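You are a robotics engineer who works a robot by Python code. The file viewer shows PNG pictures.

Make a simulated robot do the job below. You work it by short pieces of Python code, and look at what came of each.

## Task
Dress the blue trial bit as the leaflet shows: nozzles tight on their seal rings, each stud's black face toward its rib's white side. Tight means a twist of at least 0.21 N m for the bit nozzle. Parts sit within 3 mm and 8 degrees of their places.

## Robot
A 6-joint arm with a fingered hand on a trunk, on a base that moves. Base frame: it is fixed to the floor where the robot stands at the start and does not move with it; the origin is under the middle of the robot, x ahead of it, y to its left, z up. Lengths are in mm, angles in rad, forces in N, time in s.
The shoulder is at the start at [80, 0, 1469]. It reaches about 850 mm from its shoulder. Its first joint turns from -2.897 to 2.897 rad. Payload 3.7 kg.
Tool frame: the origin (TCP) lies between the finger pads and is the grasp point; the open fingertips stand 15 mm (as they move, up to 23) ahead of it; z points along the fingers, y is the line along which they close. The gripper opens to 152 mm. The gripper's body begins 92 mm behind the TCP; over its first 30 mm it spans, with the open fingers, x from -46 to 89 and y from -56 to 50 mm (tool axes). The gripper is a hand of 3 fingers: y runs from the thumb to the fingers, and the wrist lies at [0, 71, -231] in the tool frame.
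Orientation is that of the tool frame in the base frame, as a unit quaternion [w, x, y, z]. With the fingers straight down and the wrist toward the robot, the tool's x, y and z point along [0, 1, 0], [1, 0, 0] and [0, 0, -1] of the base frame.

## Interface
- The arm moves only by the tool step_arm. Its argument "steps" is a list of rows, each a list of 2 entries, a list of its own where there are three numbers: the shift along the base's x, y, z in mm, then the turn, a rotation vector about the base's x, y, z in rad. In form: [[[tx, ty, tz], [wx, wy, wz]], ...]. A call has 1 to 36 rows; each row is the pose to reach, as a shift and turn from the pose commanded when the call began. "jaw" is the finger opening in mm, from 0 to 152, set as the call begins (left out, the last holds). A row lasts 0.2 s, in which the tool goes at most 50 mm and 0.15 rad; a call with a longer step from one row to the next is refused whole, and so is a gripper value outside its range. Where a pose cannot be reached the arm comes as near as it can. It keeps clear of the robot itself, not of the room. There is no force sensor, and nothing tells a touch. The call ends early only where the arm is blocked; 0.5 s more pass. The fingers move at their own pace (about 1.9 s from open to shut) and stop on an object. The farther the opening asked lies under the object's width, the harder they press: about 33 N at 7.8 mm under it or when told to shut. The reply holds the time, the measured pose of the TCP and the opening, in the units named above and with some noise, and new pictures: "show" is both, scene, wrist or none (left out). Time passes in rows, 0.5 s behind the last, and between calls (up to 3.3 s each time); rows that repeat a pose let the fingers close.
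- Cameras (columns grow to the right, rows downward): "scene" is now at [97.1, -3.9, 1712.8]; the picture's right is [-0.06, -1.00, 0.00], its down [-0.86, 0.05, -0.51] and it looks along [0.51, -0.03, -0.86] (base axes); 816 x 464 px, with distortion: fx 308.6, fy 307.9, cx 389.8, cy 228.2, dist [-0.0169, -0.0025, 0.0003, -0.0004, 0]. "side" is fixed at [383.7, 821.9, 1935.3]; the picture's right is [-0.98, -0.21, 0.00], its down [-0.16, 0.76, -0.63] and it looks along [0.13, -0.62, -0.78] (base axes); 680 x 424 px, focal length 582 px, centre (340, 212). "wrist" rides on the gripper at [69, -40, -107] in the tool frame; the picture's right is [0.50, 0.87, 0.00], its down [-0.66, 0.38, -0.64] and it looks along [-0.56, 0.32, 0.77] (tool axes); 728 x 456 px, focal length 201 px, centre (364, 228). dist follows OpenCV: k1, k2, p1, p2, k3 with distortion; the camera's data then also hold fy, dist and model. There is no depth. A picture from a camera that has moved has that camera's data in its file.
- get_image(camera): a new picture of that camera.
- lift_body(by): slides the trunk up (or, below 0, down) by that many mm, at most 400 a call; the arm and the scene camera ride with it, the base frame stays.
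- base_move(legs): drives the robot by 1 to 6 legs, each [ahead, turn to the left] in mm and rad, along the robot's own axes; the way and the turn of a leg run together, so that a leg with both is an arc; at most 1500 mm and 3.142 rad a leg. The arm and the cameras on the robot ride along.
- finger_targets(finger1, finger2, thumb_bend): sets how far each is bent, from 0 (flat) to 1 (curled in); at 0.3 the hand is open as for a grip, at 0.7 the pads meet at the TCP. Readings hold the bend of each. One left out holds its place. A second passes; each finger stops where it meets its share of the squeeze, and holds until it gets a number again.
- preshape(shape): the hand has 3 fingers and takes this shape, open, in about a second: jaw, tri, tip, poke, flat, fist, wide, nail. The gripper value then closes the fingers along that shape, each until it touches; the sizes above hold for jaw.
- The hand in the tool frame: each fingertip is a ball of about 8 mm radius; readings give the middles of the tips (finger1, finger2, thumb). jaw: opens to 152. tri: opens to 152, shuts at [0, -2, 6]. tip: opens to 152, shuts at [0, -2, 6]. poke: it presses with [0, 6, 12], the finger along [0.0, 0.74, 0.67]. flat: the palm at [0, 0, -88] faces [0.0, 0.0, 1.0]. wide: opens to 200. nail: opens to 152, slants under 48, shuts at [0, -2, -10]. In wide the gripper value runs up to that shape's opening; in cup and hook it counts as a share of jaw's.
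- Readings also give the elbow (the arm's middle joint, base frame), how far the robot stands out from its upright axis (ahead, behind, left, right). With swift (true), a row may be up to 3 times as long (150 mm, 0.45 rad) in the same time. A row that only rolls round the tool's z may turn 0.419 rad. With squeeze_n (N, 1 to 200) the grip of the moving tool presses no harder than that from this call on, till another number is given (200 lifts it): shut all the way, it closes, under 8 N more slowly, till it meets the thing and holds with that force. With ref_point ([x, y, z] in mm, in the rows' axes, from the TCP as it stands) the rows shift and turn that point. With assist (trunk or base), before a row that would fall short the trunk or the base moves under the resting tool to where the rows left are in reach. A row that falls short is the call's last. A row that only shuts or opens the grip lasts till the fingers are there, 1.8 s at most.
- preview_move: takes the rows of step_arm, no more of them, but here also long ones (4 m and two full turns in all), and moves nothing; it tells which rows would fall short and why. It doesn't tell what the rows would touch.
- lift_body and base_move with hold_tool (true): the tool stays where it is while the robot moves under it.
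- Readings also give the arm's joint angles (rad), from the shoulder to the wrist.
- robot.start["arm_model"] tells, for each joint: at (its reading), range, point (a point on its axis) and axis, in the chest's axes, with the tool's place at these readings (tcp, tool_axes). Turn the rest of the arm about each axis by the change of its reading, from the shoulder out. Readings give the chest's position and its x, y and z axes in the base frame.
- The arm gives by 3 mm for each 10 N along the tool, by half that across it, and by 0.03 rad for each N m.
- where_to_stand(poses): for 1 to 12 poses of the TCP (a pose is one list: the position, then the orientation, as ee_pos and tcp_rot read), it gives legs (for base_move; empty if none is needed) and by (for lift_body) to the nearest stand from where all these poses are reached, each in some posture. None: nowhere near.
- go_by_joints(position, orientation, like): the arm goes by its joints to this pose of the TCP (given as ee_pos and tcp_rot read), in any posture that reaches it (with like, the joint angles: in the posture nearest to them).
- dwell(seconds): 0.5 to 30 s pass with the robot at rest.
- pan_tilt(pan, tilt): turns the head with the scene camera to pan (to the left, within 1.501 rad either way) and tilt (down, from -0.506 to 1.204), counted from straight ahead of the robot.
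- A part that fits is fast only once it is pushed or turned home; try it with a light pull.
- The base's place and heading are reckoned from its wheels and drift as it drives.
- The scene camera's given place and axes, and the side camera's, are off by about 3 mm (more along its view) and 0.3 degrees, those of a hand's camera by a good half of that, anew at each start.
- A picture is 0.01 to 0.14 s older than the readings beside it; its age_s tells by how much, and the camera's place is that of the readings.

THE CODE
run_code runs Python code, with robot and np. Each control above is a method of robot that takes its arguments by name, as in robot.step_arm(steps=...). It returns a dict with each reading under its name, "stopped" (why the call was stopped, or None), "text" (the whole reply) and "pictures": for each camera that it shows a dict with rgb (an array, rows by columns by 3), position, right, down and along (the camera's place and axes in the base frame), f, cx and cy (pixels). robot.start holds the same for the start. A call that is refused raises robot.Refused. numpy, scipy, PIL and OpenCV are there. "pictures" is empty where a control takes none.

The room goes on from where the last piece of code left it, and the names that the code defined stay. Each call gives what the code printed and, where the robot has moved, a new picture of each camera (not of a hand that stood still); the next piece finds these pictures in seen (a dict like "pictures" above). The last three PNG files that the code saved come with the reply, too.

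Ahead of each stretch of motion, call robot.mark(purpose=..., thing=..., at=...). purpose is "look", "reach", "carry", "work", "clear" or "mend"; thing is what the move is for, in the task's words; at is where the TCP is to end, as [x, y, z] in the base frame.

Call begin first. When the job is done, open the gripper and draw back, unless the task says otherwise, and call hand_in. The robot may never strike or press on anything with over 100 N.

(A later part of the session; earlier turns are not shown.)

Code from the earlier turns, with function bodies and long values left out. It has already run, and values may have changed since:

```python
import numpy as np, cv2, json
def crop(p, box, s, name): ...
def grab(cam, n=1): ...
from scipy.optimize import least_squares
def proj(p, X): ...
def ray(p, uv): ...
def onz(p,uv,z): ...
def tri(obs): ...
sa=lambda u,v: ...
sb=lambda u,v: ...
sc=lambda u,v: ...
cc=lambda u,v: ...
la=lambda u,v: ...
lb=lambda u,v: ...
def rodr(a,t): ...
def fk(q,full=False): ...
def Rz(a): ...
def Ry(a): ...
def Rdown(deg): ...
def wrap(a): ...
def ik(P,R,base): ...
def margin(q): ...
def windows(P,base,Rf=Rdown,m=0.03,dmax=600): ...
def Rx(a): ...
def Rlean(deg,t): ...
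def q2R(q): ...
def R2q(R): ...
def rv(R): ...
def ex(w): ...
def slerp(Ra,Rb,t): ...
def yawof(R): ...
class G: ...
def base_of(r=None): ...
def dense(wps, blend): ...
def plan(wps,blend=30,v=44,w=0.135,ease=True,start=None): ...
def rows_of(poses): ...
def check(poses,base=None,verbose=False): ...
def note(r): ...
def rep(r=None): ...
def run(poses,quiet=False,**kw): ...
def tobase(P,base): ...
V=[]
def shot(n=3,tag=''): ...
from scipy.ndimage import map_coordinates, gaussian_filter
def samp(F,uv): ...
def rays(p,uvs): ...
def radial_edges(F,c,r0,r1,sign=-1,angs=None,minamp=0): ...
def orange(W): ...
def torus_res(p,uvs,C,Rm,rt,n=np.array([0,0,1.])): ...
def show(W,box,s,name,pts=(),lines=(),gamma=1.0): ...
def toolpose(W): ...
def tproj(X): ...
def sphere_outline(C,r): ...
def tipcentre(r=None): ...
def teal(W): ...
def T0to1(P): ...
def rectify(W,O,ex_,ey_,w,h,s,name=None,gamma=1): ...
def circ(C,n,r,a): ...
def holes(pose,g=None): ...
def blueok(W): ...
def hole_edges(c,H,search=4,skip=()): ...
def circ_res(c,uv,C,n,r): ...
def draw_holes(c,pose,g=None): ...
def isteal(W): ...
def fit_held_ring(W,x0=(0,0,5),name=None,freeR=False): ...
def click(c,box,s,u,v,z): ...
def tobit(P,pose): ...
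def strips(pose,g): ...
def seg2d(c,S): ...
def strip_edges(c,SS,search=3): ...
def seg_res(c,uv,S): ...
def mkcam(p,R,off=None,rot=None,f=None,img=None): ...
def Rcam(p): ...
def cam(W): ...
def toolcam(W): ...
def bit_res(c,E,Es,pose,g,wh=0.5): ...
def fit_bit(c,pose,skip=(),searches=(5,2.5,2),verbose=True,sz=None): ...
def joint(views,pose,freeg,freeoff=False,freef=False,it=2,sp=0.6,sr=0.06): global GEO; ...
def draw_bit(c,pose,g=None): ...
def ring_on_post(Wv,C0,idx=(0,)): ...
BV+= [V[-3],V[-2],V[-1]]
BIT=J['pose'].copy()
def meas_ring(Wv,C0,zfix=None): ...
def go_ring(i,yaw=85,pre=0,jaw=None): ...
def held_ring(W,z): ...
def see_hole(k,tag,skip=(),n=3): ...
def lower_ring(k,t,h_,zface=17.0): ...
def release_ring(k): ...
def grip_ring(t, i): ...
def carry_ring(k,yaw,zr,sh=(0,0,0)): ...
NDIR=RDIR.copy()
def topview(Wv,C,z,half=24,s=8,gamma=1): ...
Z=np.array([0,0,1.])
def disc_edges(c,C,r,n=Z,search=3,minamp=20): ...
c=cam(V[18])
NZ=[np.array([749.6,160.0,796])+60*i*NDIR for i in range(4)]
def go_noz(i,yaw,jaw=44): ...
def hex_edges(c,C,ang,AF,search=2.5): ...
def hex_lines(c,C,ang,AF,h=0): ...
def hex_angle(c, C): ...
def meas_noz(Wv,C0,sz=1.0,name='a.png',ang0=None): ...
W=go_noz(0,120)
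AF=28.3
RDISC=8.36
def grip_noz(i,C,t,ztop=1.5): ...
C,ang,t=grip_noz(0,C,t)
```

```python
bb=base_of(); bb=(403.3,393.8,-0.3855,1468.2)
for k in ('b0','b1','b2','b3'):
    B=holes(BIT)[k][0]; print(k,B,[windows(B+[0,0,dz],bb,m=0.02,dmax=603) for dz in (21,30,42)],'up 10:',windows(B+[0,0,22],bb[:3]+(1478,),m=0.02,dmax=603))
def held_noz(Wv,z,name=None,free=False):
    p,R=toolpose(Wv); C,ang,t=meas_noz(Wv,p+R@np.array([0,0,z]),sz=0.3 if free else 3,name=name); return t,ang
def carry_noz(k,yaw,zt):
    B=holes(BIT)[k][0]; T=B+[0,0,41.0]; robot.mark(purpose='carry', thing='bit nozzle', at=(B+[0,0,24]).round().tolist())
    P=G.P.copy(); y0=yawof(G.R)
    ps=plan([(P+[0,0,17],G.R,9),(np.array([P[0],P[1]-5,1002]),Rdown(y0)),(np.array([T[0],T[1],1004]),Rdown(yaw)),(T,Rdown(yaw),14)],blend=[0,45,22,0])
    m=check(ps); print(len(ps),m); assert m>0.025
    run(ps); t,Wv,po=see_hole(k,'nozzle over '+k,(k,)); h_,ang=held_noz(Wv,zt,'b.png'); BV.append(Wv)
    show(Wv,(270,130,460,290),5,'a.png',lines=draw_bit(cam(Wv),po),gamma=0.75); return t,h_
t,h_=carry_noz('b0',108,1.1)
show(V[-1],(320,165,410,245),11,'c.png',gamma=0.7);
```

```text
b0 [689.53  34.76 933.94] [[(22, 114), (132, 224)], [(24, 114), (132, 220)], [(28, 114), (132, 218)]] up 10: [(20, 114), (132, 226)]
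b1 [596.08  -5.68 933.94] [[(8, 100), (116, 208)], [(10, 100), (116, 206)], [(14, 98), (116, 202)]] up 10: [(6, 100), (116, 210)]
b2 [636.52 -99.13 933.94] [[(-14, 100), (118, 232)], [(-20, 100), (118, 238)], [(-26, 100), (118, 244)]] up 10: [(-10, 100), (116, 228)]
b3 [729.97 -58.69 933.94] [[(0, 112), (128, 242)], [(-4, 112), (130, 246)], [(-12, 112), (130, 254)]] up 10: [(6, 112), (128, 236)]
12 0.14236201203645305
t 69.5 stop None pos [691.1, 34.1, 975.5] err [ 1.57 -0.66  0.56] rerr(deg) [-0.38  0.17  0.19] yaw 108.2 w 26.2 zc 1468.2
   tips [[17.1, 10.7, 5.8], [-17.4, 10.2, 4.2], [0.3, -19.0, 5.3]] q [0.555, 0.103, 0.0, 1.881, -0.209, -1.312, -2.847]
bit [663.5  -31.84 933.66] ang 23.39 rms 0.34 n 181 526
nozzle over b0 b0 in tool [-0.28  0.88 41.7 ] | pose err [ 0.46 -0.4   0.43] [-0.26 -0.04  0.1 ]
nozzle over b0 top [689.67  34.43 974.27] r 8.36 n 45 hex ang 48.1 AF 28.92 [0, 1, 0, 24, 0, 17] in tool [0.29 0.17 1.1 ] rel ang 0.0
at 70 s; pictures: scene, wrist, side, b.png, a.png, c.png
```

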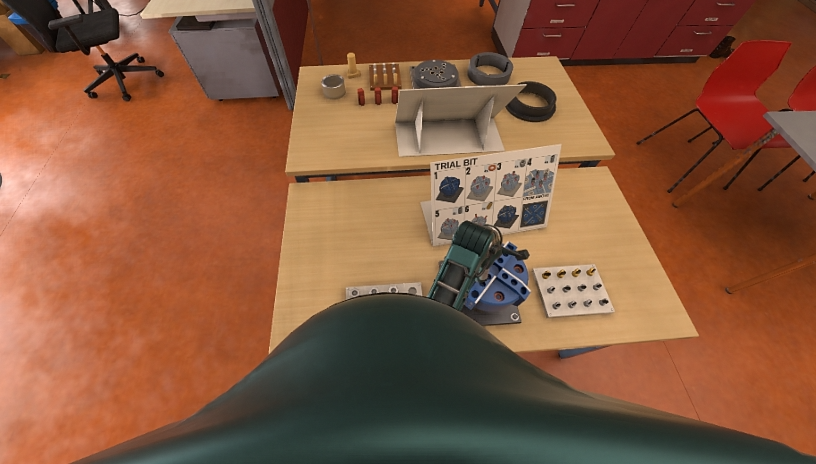

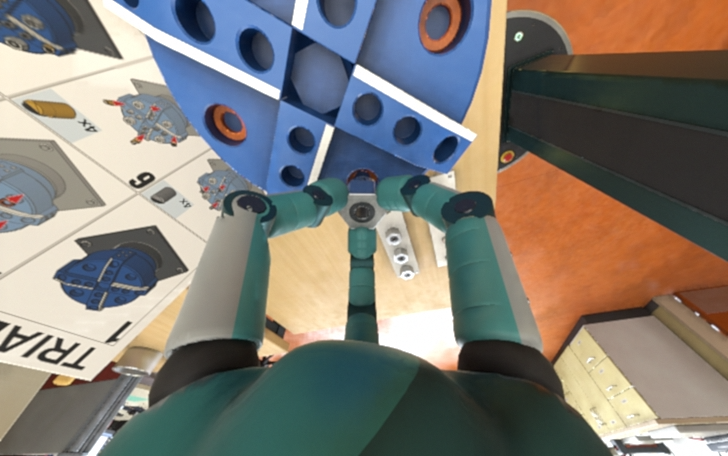

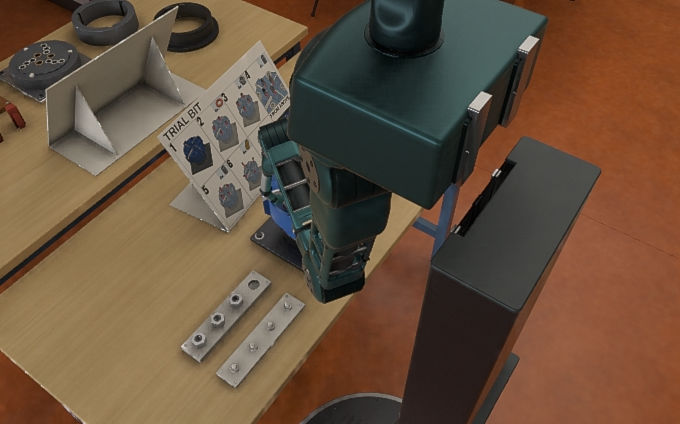

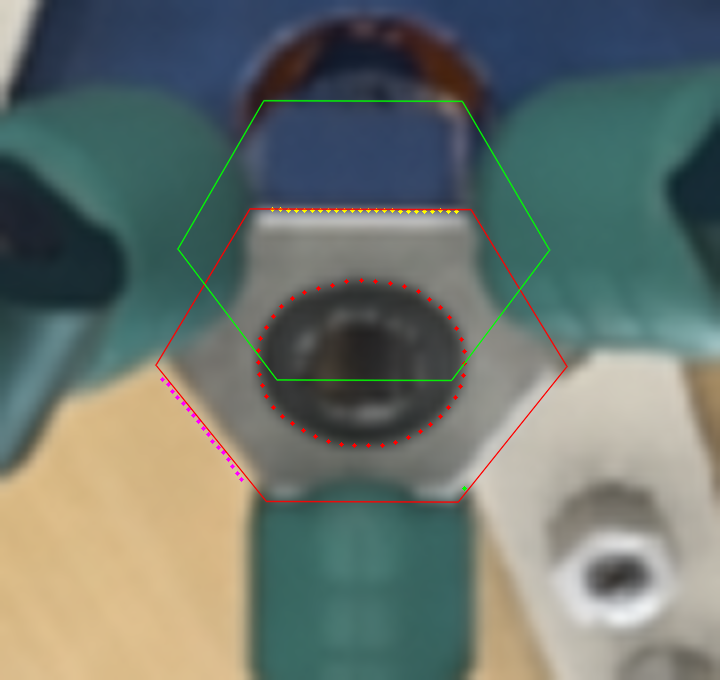

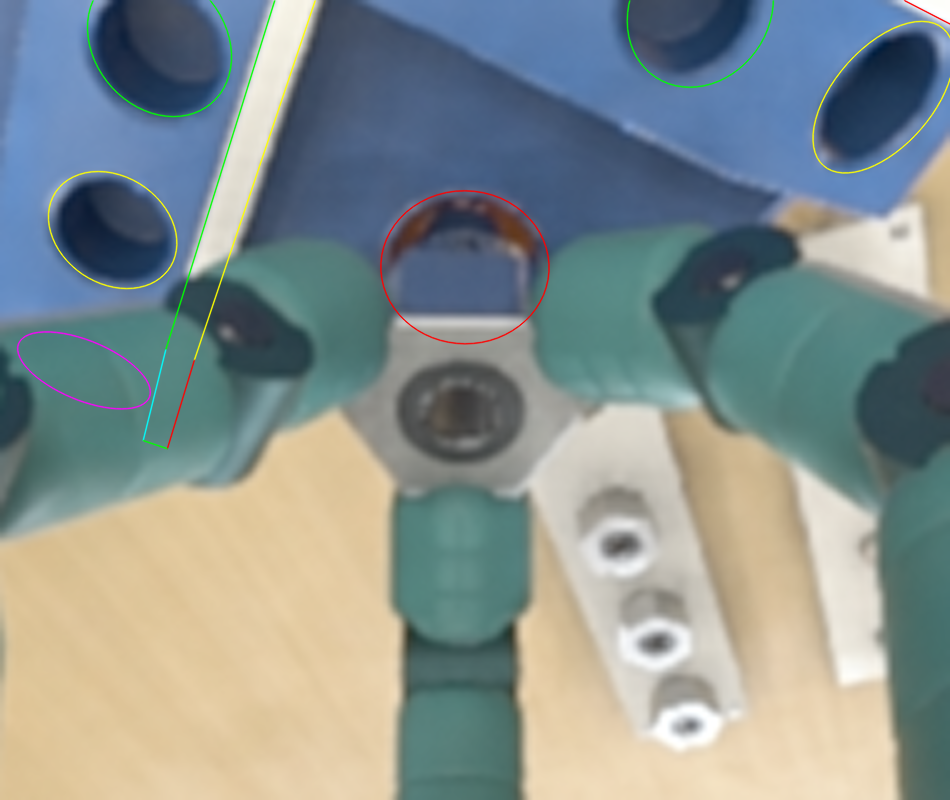

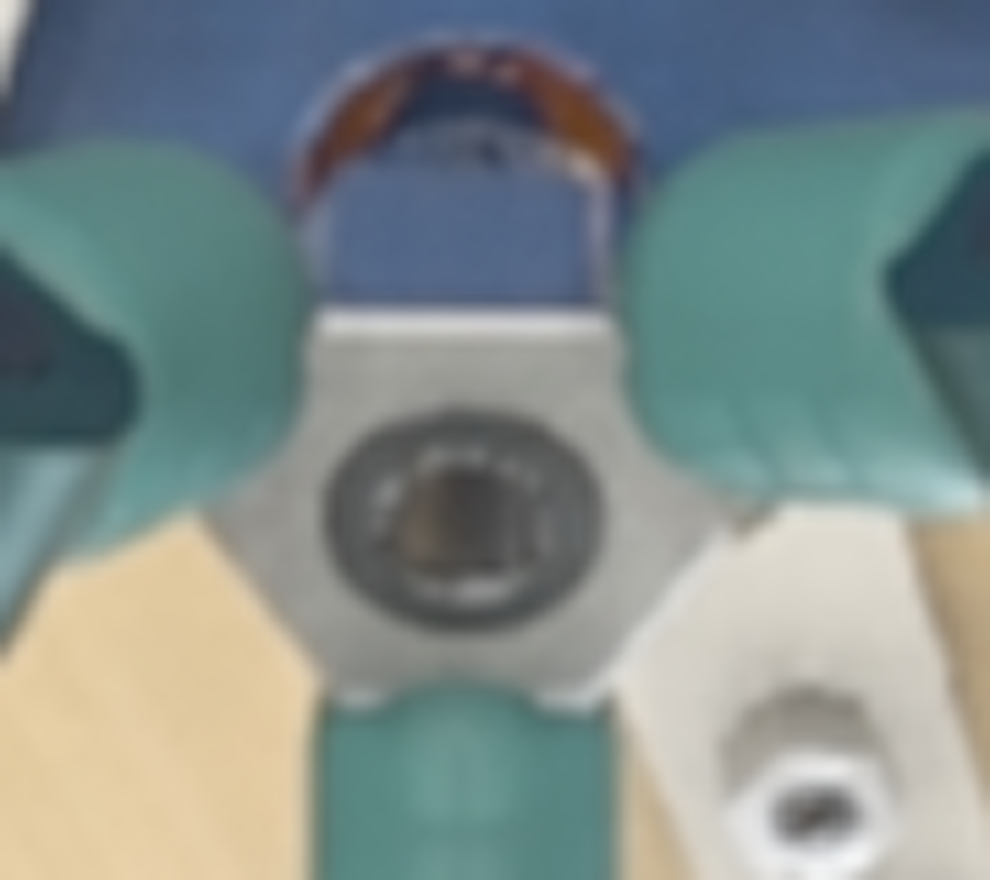

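```python
def status(k,tag,zt,name='b.png',ang0=None):
    t,Wv,po=see_hole(k,tag,(k,)); p,R=toolpose(Wv)
    C,ang,h_=meas_noz(Wv,p+R@np.array([0,0,zt]),sz=0.02,name=name,ang0=ang0)
    # top height from the ray through the disc and the bore's axis
    c=cam(Wv); B=holes(po)[k][0]; d=C-c['position']; s_=((B-c['position'])[:2]@d[:2])/(d[:2]@d[:2]); X=c['position']+s_*d
    print('   top over face: by size %.2f, by axis %.2f (miss %.2f); hex on bit %.1f; bit ang %.2f'%(C[2]-B[2],X[2]-B[2],np.linalg.norm((X-B)[:2]),(ang-np.degrees(po[3]))%60,np.degrees(po[3])))
    return t,h_,ang,X[2]-B[2]
p,R=toolpose(V[-1]); d=R@np.array([t[0]-h_[0],t[1]-h_[1],t[2]-22.0]); dl=d.copy(); dl[2]=-5
run(plan([(G.P+dl,G.R,6),(G.P+d,G.R,4)],blend=0))
t,h_,ang,top=status('b0','nozzle in b0',1.1)
```

```text
t 71.2 stop None pos [691.6, 33.5, 961.3] err [ 1.74 -2.02  6.06] rerr(deg) [-0.79 -0.13  0.19] yaw 108.2 w 26.5 zc 1469.0
   tips [[17.1, 10.7, 5.8], [-17.4, 10.2, 4.2], [0.2, -18.2, 5.0]] q [0.553, 0.091, 0.0, 1.834, -0.218, -1.248, -2.829]
bit [663.54 -31.62 933.96] ang 23.43 rms 0.36 n 154 527
nozzle in b0 b0 in tool [-0.19  1.12 26.29] | pose err [ 0.23 -0.99  5.03] [-0.71 -0.2   0.11]
nozzle in b0 top [689.55  34.57 960.07] r 8.36 n 45 hex ang 45.4 AF 28.82 [0, 6, 2, 24, 0, 16] in tool [0.5  0.21 0.19] rel ang -2.7
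   top over face: by size 26.11, by axis 24.88 (miss 0.18); hex on bit 22.0; bit ang 23.43
at 71 s; pictures: scene, wrist, side, b.png
```

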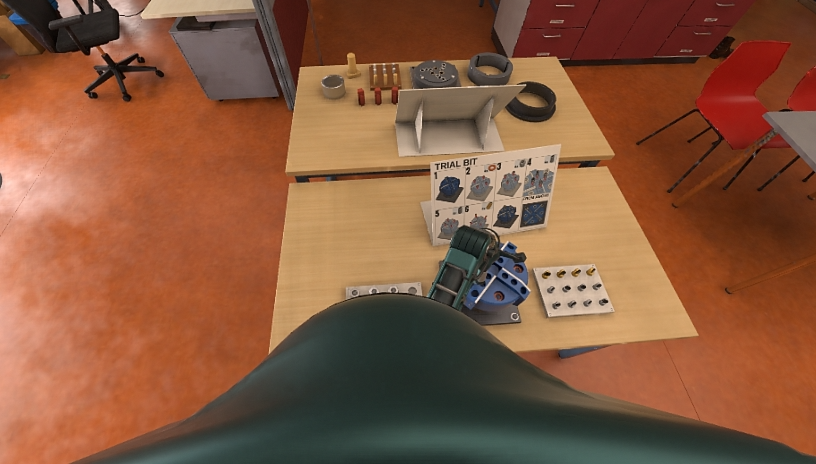

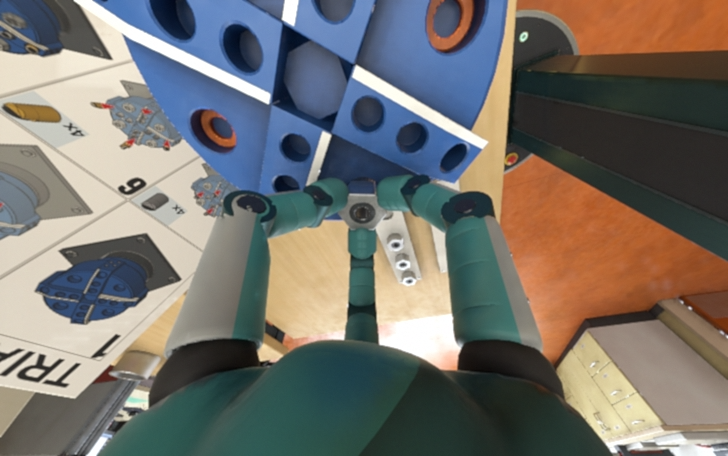

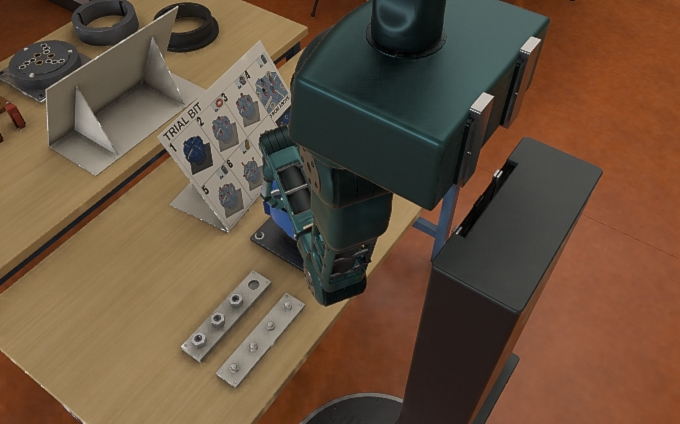

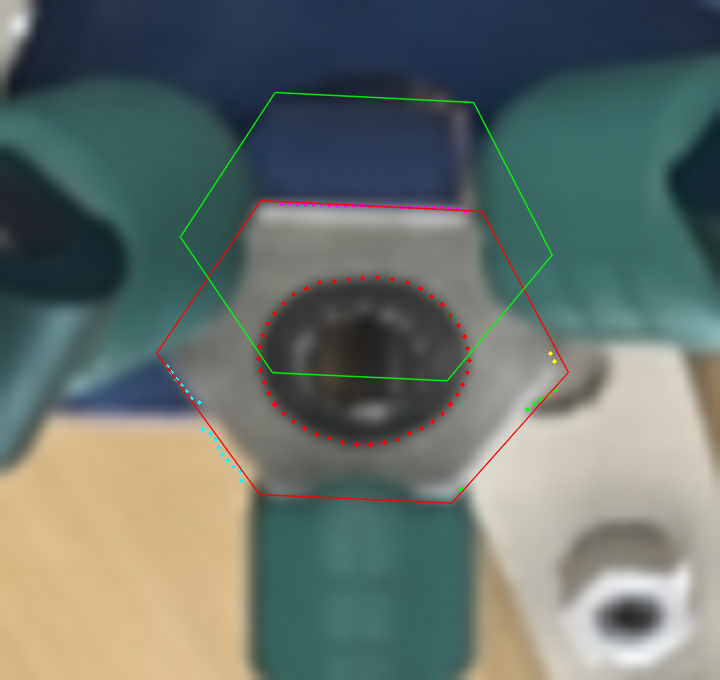

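```python
robot.mark(purpose='work', thing='bit nozzle', at=G.P.round().tolist())
ps=plan([(G.P+[0,0,2.0],Rdown(104)),(G.P+[0,0,2.0],Rdown(28))],blend=0,w=0.14); print(check(ps))
run(ps)
t,h_,ang,top=status('b0','stroke 1',0.5)
```

```text
0.07759857417628901
t 74.0 stop None pos [689.8, 34.8, 960.1] err [-0.06 -0.72  2.86] rerr(deg) [-0.1   0.06 -0.01] yaw 28.0 w 26.5 zc 1469.3
   tips [[17.1, 10.7, 5.8], [-17.4, 10.2, 4.2], [-0.3, -19.2, 5.4]] q [0.438, 0.326, 0.0, 1.506, -0.731, -1.936, -1.546]
bit [663.86 -32.91 934.  ] ang 23.29 rms 0.34 n 147 441
stroke 1 b0 in tool [ 0.01  0.83 26.46] | pose err [-0.08 -1.88  3.23] [-0.12  0.02 -0.03]
stroke 1 top [689.83  34.13 960.08] r 8.36 n 45 hex ang 27.3 AF 27.81 [17, 0, 23, 0, 17, 0] in tool [0.41 0.27 0.39] rel ang -0.7
   top over face: by size 26.07, by axis 25.18 (miss 0.24); hex on bit 4.0; bit ang 23.29
at 74 s; pictures: scene, wrist, side, b.png
```

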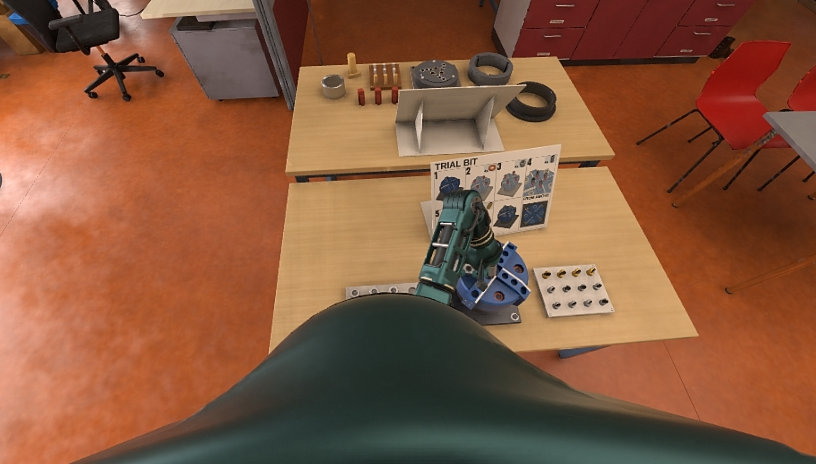

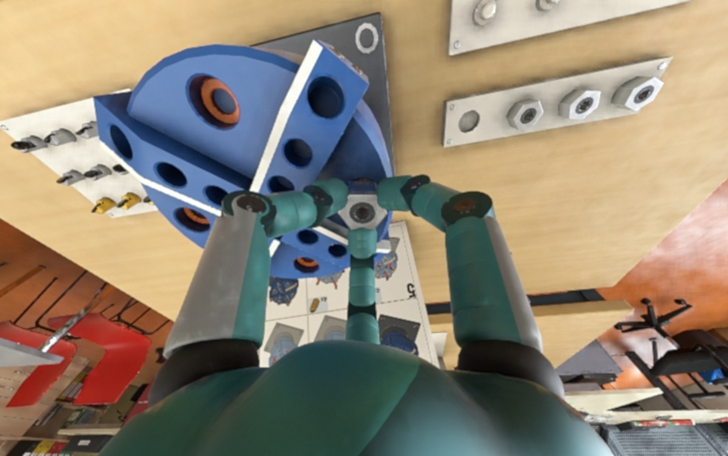

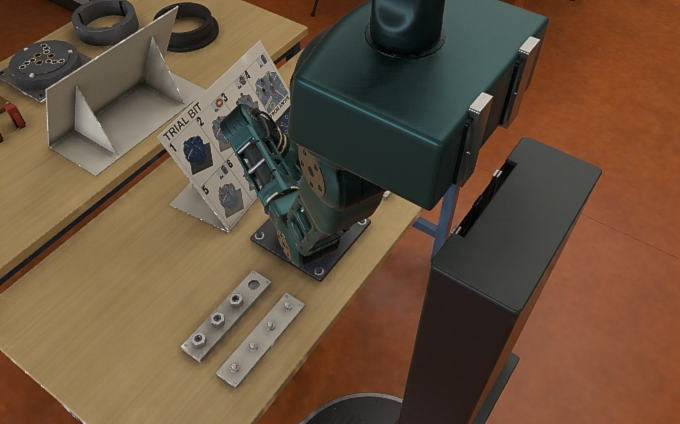

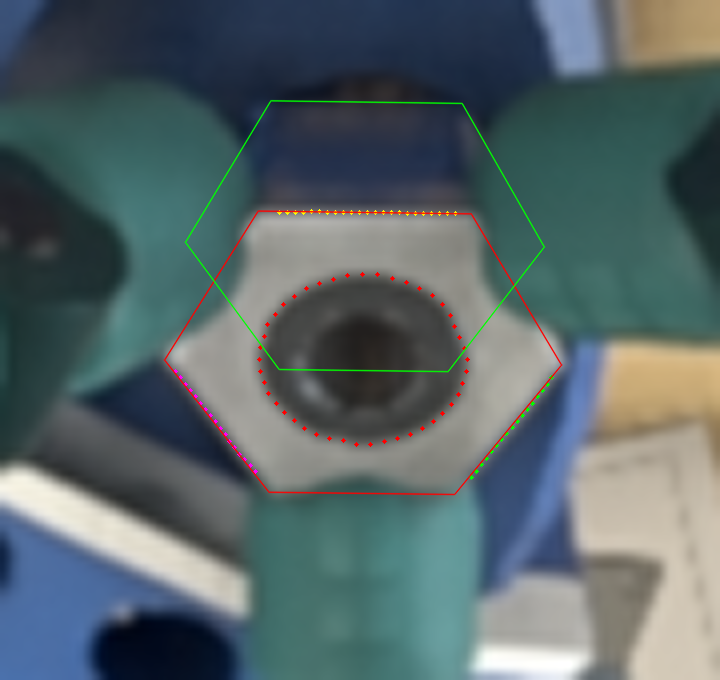

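```python
Pn=G.P+[0,0,3.0]
ps=plan([(Pn,Rdown(32)),(Pn,Rdown(111))],blend=0,w=0.145); ps=[(G.P+[0,0,1.5],G.R)]+ps; print(check(ps))
run(ps,jaw=38)
t,h_,ang,top=status('b0','back 1',0.5)
show(V[-1],(320,165,410,245),11,'c.png',gamma=0.6);
```

```text
0.07546879892234815
t 76.8 stop None pos [691.4, 32.7, 960.7] err [ 1.54 -2.82  0.46] rerr(deg) [-0.53  0.37  0.2 ] yaw 111.2 w 37.5 zc 1468.9
   tips [[24.0, 14.1, 5.8], [-23.5, 13.2, 6.6], [0.5, -26.9, 6.2]] q [0.56, 0.089, 0.0, 1.84, -0.18, -1.248, -2.894]
bit [662.7  -32.04 934.61] ang 23.52 rms 0.33 n 117 490
back 1 b0 in tool [ 0.02  0.44 26.01] | pose err [-0.43 -0.79  0.39] [-0.4   0.4   0.25]
back 1 top [688.86  34.49 959.95] r 8.36 n 45 hex ang 27.8 AF 28.33 [9, 1, 18, 23, 22, 13] in tool [ 0.62 -0.02  0.68] rel ang -23.5
   top over face: by size 25.34, by axis 24.63 (miss 0.13); hex on bit 4.3; bit ang 23.52
at 77 s; pictures: scene, wrist, side, b.png, c.png
```

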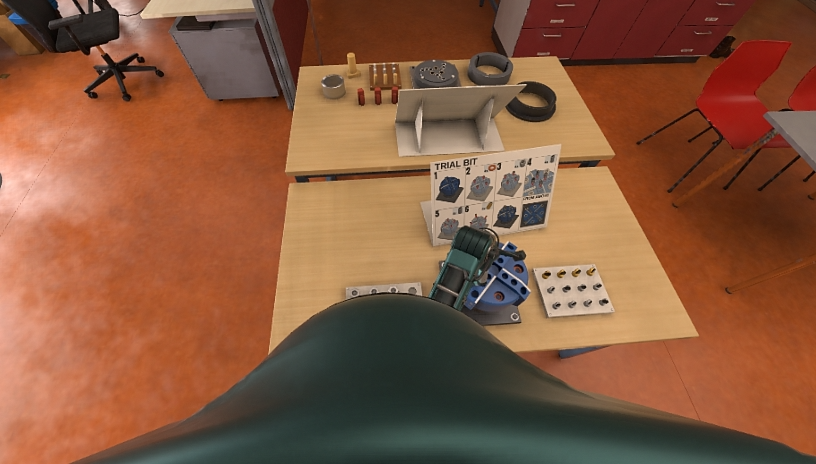

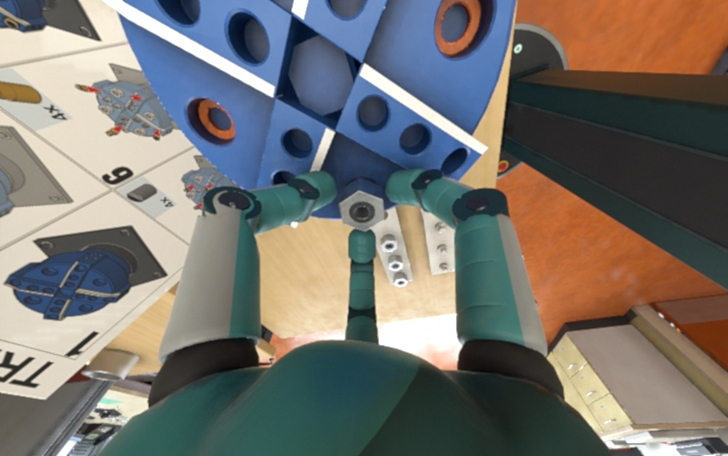

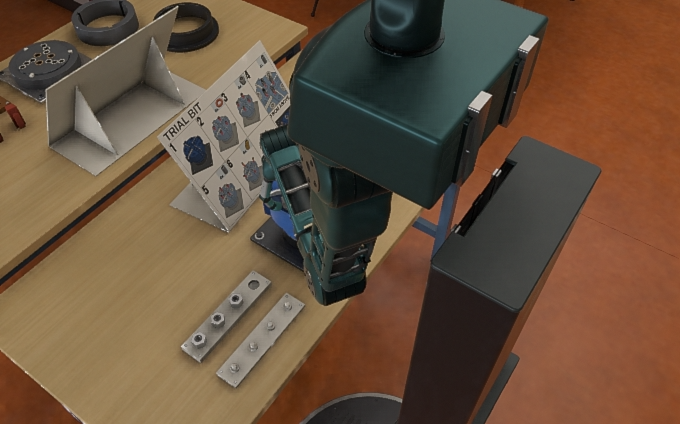

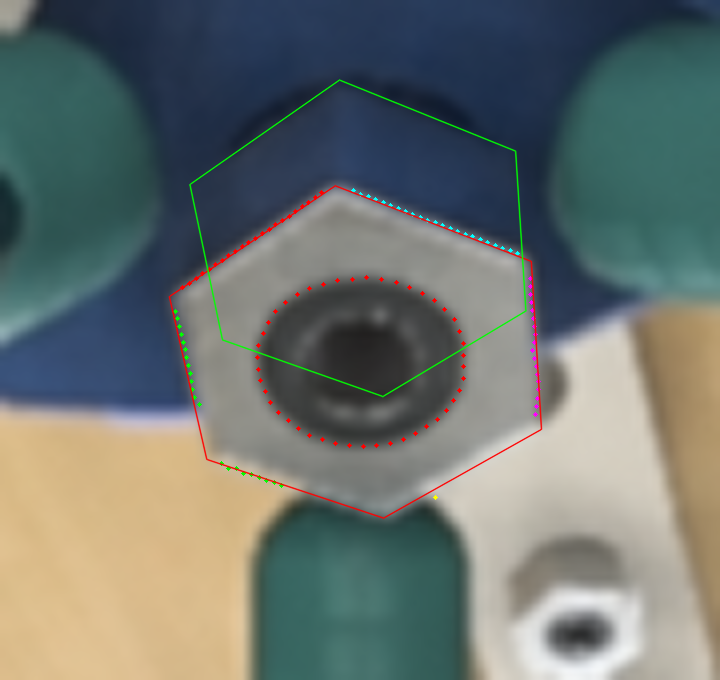

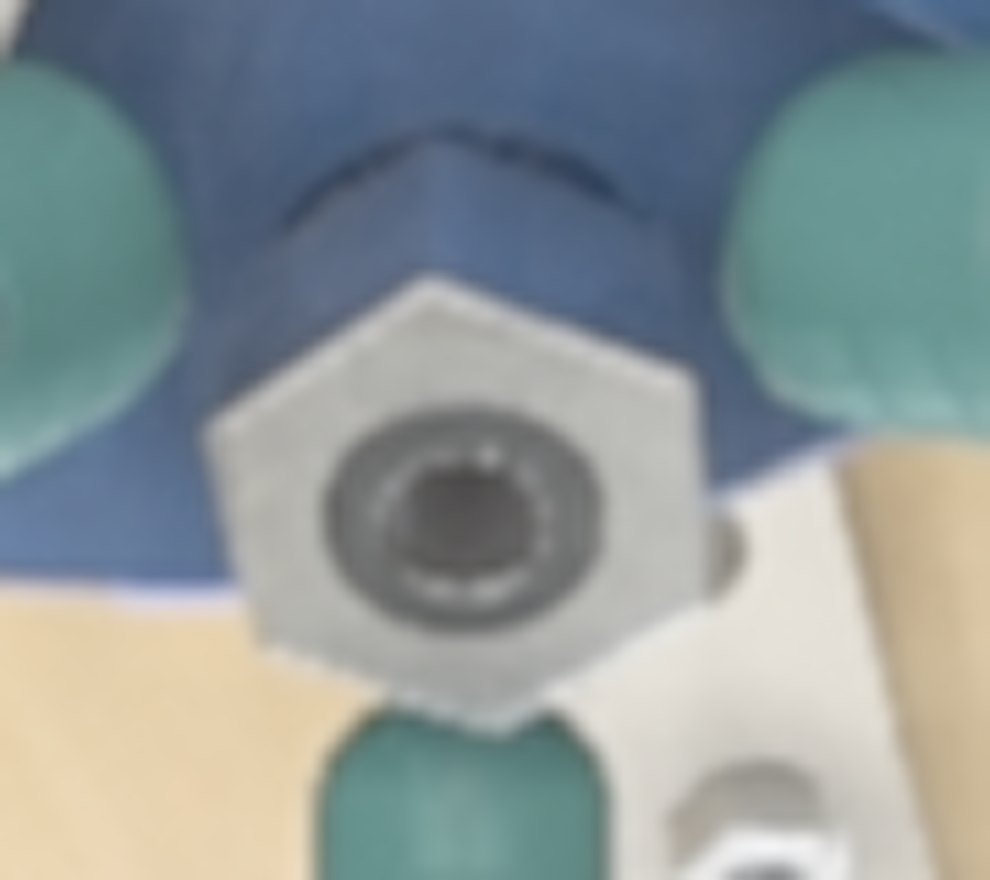

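```python
def stroke(k,y1,tag,push=1.2,sq=16,zt=0.7):
    run([(G.P,G.R)],jaw=0,squeeze_n=sq,quiet=True); w0=G.last['grip_width']
    y0=yawof(G.R); Pn=G.P-[0,0,push]
    ps=plan([(Pn,Rdown(y0-5)),(Pn-[0,0,0.4],Rdown(y1))],blend=0,w=0.145); assert check(ps)>0.015,check(ps)
    run(ps); print('   width at grip',w0)
    return status(k,tag,zt)
def back(k,y1,tag,dz,zt=0.7,jaw=38):
    y0=yawof(G.R); Pn=G.P+[0,0,dz]
    ps=[(G.P+[0,0,dz/2],G.R)]+plan([(Pn,Rdown(y0+4)),(Pn,Rdown(y1))],blend=0,w=0.145); assert check(ps)>0.015,check(ps)
    run(ps,jaw=jaw); return status(k,tag,zt)
t,h_,ang,top=stroke('b0',25,'stroke 2')
```

```text
t 80.8 stop None pos [690.3, 35.3, 958.7] err [ 0.44 -0.22  0.06] rerr(deg) [0.08 0.76 0.  ] yaw 25.0 w 28.3 zc 1468.9
   tips [[17.3, 10.2, 4.4], [-16.3, 9.7, 5.2], [0.3, -21.1, 4.8]] q [0.435, 0.34, 0.0, 1.477, -0.733, -1.965, -1.497]
   width at grip 28.8
bit [661.95 -32.11 934.13] ang 23.39 rms 0.22 n 149 440
stroke 2 b0 in tool [ 0.15 -0.04 24.15] | pose err [-1.03 -0.76 -0.35] [-0.12  0.63 -0.02]
stroke 2 top [688.01  34.9  959.35] r 8.36 n 45 hex ang 10.8 AF 28.00 [11, 7, 20, 5, 17, 2] in tool [ 0.48 -0.7  -1.06] rel ang -14.1
   top over face: by size 25.22, by axis 24.65 (miss 0.22); hex on bit 47.5; bit ang 23.39
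at 81 s; pictures: scene, wrist, side, b.png
```

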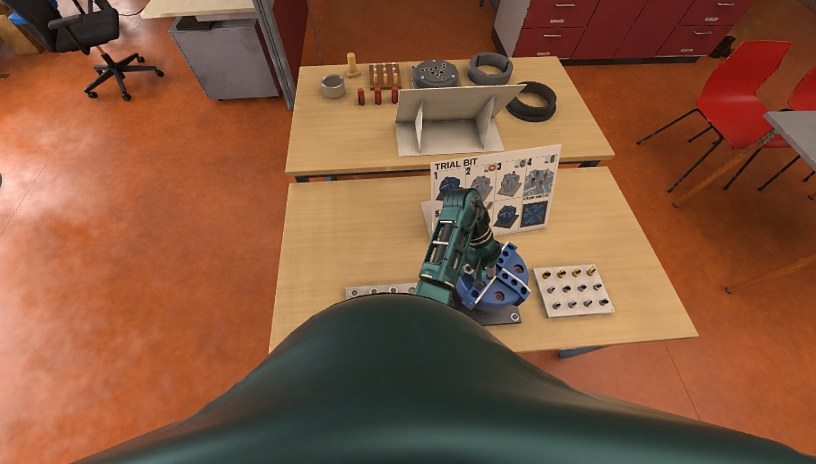

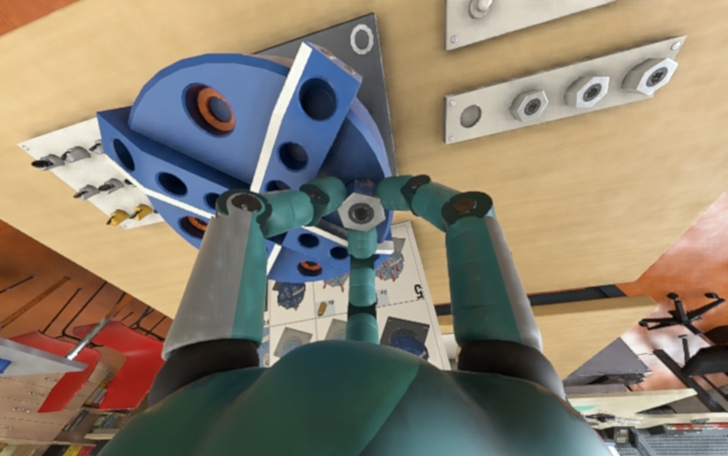

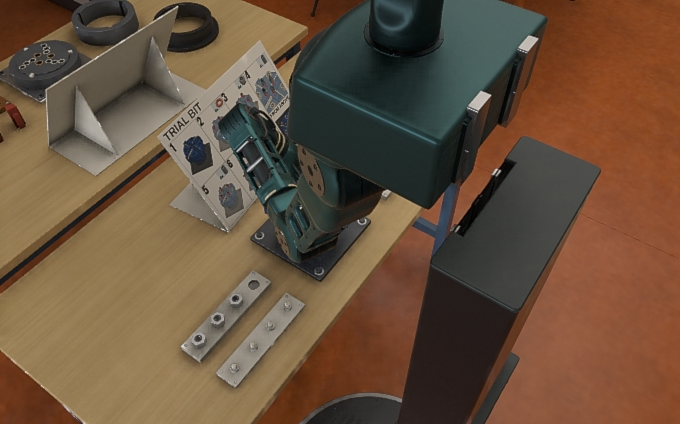

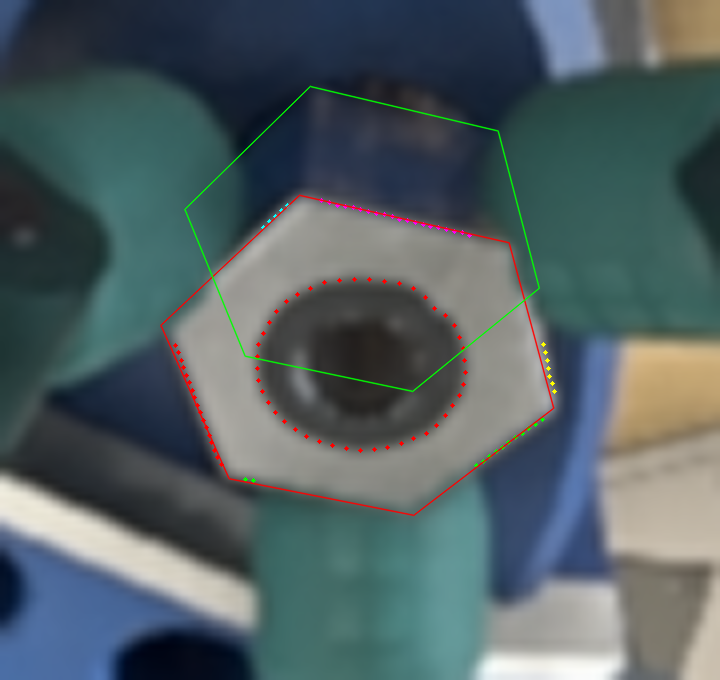

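```python
tot=157
def cycle(k,yhi,ylo,n,sq=16):
    global tot
    t,h_,a0,top=back(k,yhi,'back %d'%n,1.2); y0=yawof(toolpose(V[-1])[1])
    t,h_,a1,top=stroke(k,ylo,'stroke %d'%(n+1),push=1.2,sq=sq); R=toolpose(V[-1])[1]; y1=yawof(R)
    lag=((y0-y1)-(a0-a1)+15)%60-15; tot+=(y0-y1)-lag
    ye=np.degrees(rv(R@G.R.T))[2]; print('== hand %.1f lag %.1f total %.0f yaw err %.2f top %.2f'%(y0-y1,lag,tot,ye,top)); return lag,ye,top
lag,ye,top=cycle('b0',111,25,2)
if lag<15 and ye<0.35: lag,ye,top=cycle('b0',111,25,3)
```

```text
t 84.6 stop None pos [690.8, 34.0, 960.5] err [ 0.94 -1.52  0.66] rerr(deg) [-0.51  0.25 -0.13] yaw 110.9 w 39.2 zc 1468.9
   tips [[23.0, 13.7, 6.4], [-23.7, 14.3, 5.7], [0.2, -26.4, 6.4]] q [0.56, 0.087, 0.0, 1.84, -0.183, -1.244, -2.887]
bit [663.09 -31.35 933.52] ang 23.39 rms 0.34 n 119 494
back 2 b0 in tool [-0.41  0.66 25.42] | pose err [-0.28 -0.45 -0.89] [-0.56  0.29 -0.17]
back 2 top [689.2   34.91 958.77] r 8.36 n 45 hex ang 9.7 AF 28.25 [16, 0, 13, 21, 23, 18] in tool [ 0.42 -0.01  0.18] rel ang 18.9
   top over face: by size 25.26, by axis 24.15 (miss 0.13); hex on bit 46.3; bit ang 23.39
t 88.6 stop None pos [690.0, 34.8, 958.5] err [ 0.14 -0.72  0.26] rerr(deg) [-0.26  0.44 -0.41] yaw 24.6 w 28.0 zc 1468.9
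   tips [[16.3, 9.4, 4.8], [-18.7, 10.3, 5.3], [-0.7, -19.4, 4.8]] q [0.436, 0.339, 0.0, 1.48, -0.731, -1.967, -1.494]
   width at grip 28.9
bit [662.86 -31.83 933.67] ang 23.40 rms 0.22 n 146 439
stroke 3 b0 in tool [-0.15  0.35 24.54] | pose err [-0.68 -0.41 -0.02] [-0.03  0.44 -0.4 ]
stroke 3 top [688.75  35.27 959.16] r 8.36 n 45 hex ang 39.5 AF 28.08 [17, 4, 20, 6, 12, 0] in tool [ 0.32 -0.33 -0.94] rel ang 14.9
   top over face: by size 25.48, by axis 24.66 (miss 0.25); hex on bit 16.1; bit ang 23.40
== hand 86.2 lag -4.0 total 247 yaw err -0.40 top 24.66
t 92.6 stop None pos [691.2, 35.3, 960.6] err [ 1.34 -0.22  1.16] rerr(deg) [-0.38  0.16 -0.15] yaw 110.8 w 39.2 zc 1468.9
   tips [[23.3, 12.9, 5.8], [-22.7, 13.7, 6.1], [-0.2, -26.4, 6.2]] q [0.56, 0.086, 0.0, 1.84, -0.183, -1.243, -2.883]
bit [663.9  -31.19 934.18] ang 23.45 rms 0.34 n 108 491
back 3 b0 in tool [ 0.21  0.38 24.97] | pose err [ 0.88  0.22 -0.29] [-0.56  0.17 -0.21]
back 3 top [690.13  35.28 958.67] r 8.36 n 45 hex ang 40.0 AF 28.39 [4, 5, 18, 24, 20, 17] in tool [ 0.73 -0.21  0.48] rel ang -10.8
   top over face: by size 24.49, by axis 23.76 (miss 0.16); hex on bit 16.5; bit ang 23.45
t 96.5 stop None pos [689.7, 34.2, 958.5] err [-0.16 -1.32  0.66] rerr(deg) [-0.14  0.63 -0.19] yaw 24.8 w 26.4 zc 1468.9
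   tips [[16.8, 9.3, 5.4], [-17.0, 10.1, 4.8], [-0.3, -19.9, 4.9]] q [0.435, 0.34, 0.0, 1.475, -0.733, -1.962, -1.496]
   width at grip 26.7
bit [664.26 -32.06 933.88] ang 23.41 rms 0.25 n 151 436
stroke 4 b0 in tool [ 0.44  0.38 24.04] | pose err [ 0.99 -1.13  0.09] [-0.16  0.62 -0.03]
stroke 4 top [690.22  34.93 958.7 ] r 8.36 n 45 hex ang 16.9 AF 27.85 [13, 3, 22, 0, 18, 0] in tool [ 0.75 -0.36 -0.77] rel ang -8.1
   top over face: by size 24.82, by axis 24.20 (miss 0.29); hex on bit 53.5; bit ang 23.41
== hand 85.8 lag 2.8 total 330 yaw err -0.03 top 24.20
at 96 s; pictures: scene, wrist, side, b.png
```

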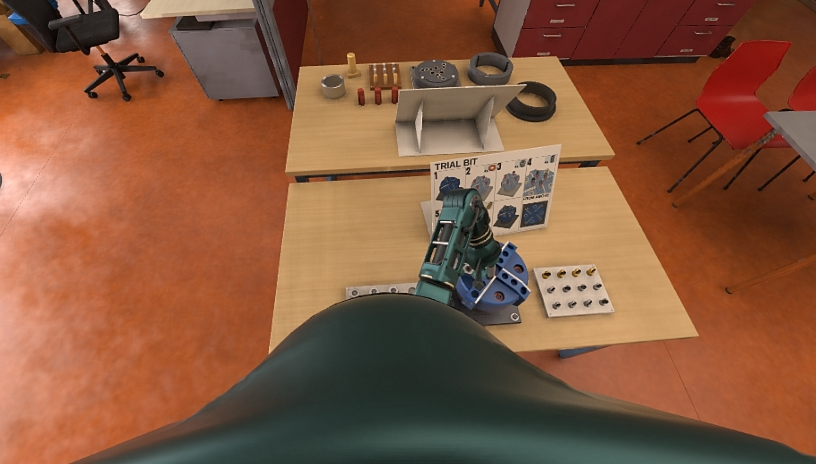

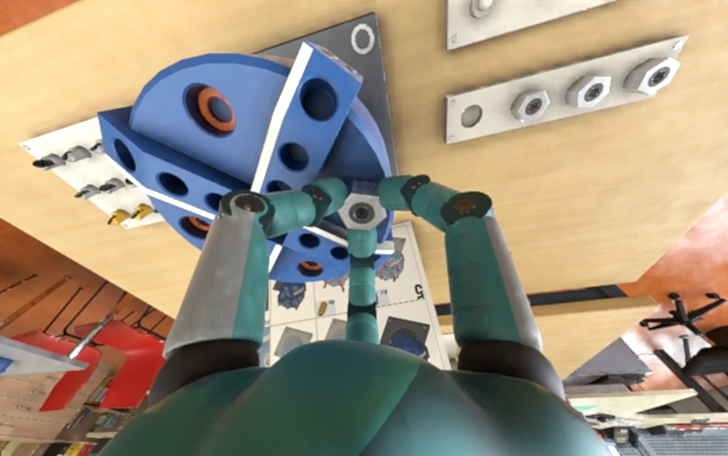

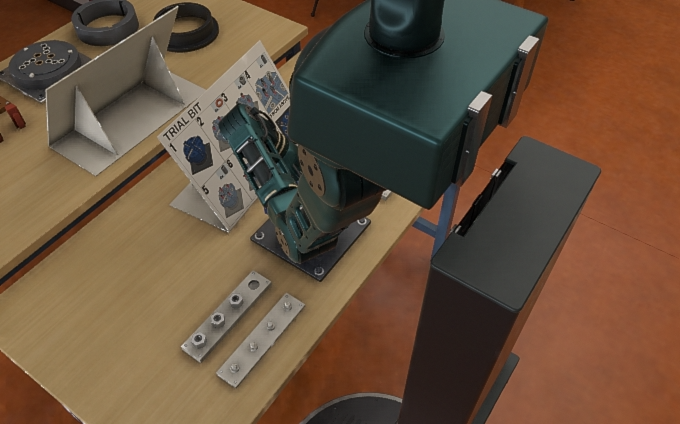

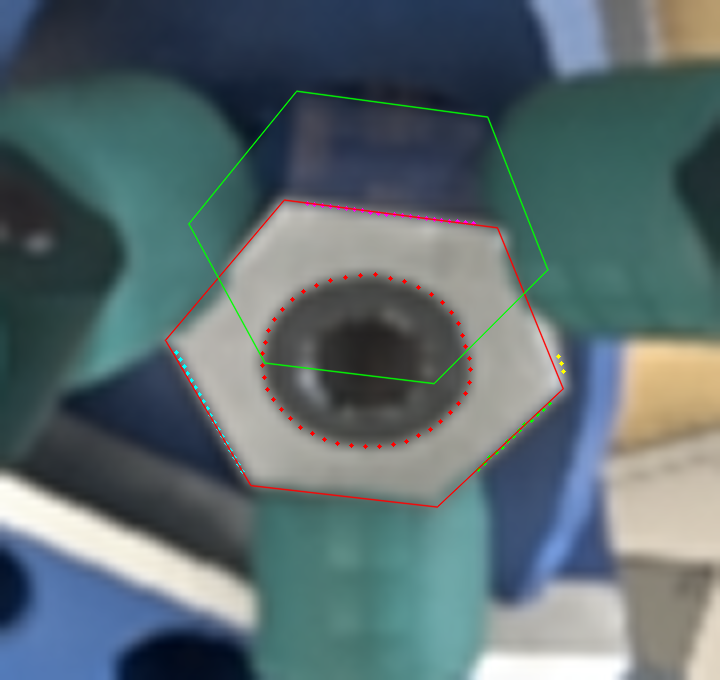

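```python
def roll(y1,w=0.27):
    return plan([(G.P,Rdown(y1))],w=w)
def stroke(k,y1,tag,sq=16,zt=0.0,w=0.27):
    run([(G.P,G.R)],jaw=0,squeeze_n=sq,quiet=True); w0=G.last['grip_width']
    ps=roll(y1,w); assert check(ps)>0.015,check(ps)
    run(ps); print('   width at grip',w0)
    return status(k,tag,zt)
def back(k,y1,tag,dz=0,zt=0.0,jaw=38):
    P=G.P+[0,0,dz]; ps=[(P,G.R)]+plan([(P,Rdown(y1))],w=0.3,start=(P,G.R)); assert check(ps)>0.015,check(ps)
    run(ps,jaw=jaw); return status(k,tag,zt)
def cycle(k,yhi,ylo,n,sq=16,dz=-0.35):
    global tot
    t,h_,a0,top=back(k,yhi,'back %d'%n,dz); y0=yawof(toolpose(V[-1])[1])
    t,h_,a1,top=stroke(k,ylo,'stroke %d'%(n+1),sq=sq); R=toolpose(V[-1])[1]; y1=yawof(R)
    lag=((y0-y1)-(a0-a1)+15)%60-15; tot+=(y0-y1)-lag
    ye=np.degrees(rv(R@G.R.T))[2]; print('== hand %.1f lag %.1f total %.0f yaw err %.2f top %.2f'%(y0-y1,lag,tot,ye,top)); return lag,ye,top
lag,ye,top=cycle('b0',111,25,4,dz=0.3)
```

```text
t 99.3 stop None pos [689.8, 34.3, 958.7] err [-0.06 -1.22  0.56] rerr(deg) [-0.47  0.03  0.2 ] yaw 111.2 w 39.5 zc 1468.9
   tips [[24.4, 13.6, 5.4], [-22.8, 13.7, 6.6], [0.4, -27.5, 5.5]] q [0.564, 0.086, 0.0, 1.836, -0.175, -1.237, -2.892]
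bit [664.09 -31.87 934.2 ] ang 23.41 rms 0.33 n 109 490
back 4 b0 in tool [ 0.2   0.34 23.93] | pose err [ 1.09 -0.56 -0.  ] [-0.31  0.14  0.21]
back 4 top [690.32  34.54 958.52] r 8.36 n 45 hex ang 17.0 AF 28.31 [13, 0, 14, 22, 23, 17] in tool [ 0.75 -0.16 -0.38] rel ang 25.8
   top over face: by size 24.31, by axis 23.50 (miss 0.14); hex on bit 53.6; bit ang 23.41
t 102.9 stop None pos [690.6, 34.0, 956.9] err [ 0.74 -1.52 -1.24] rerr(deg) [-0.04  0.57  0.16] yaw 25.2 w 30.3 zc 1468.9
   tips [[17.4, 9.7, 5.2], [-17.8, 9.9, 5.2], [0.3, -21.3, 5.5]] q [0.436, 0.335, 0.0, 1.48, -0.73, -1.96, -1.496]
   width at grip 30.3
bit [663.6  -31.72 933.32] ang 23.40 rms 0.22 n 141 440
stroke 5 b0 in tool [ 0.1   0.26 22.94] | pose err [ 0.2  -0.46 -1.88] [-0.12  0.39  0.07]
stroke 5 top [689.49  35.39 957.9 ] r 8.36 n 45 hex ang 44.9 AF 28.16 [17, 8, 19, 9, 11, 3] in tool [ 0.54 -0.39 -1.64] rel ang 19.8
   top over face: by size 24.58, by axis 23.76 (miss 0.23); hex on bit 21.5; bit ang 23.40
== hand 86.1 lag -6.0 total 422 yaw err 0.07 top 23.76
at 103 s; pictures: scene, wrist, side, b.png
```

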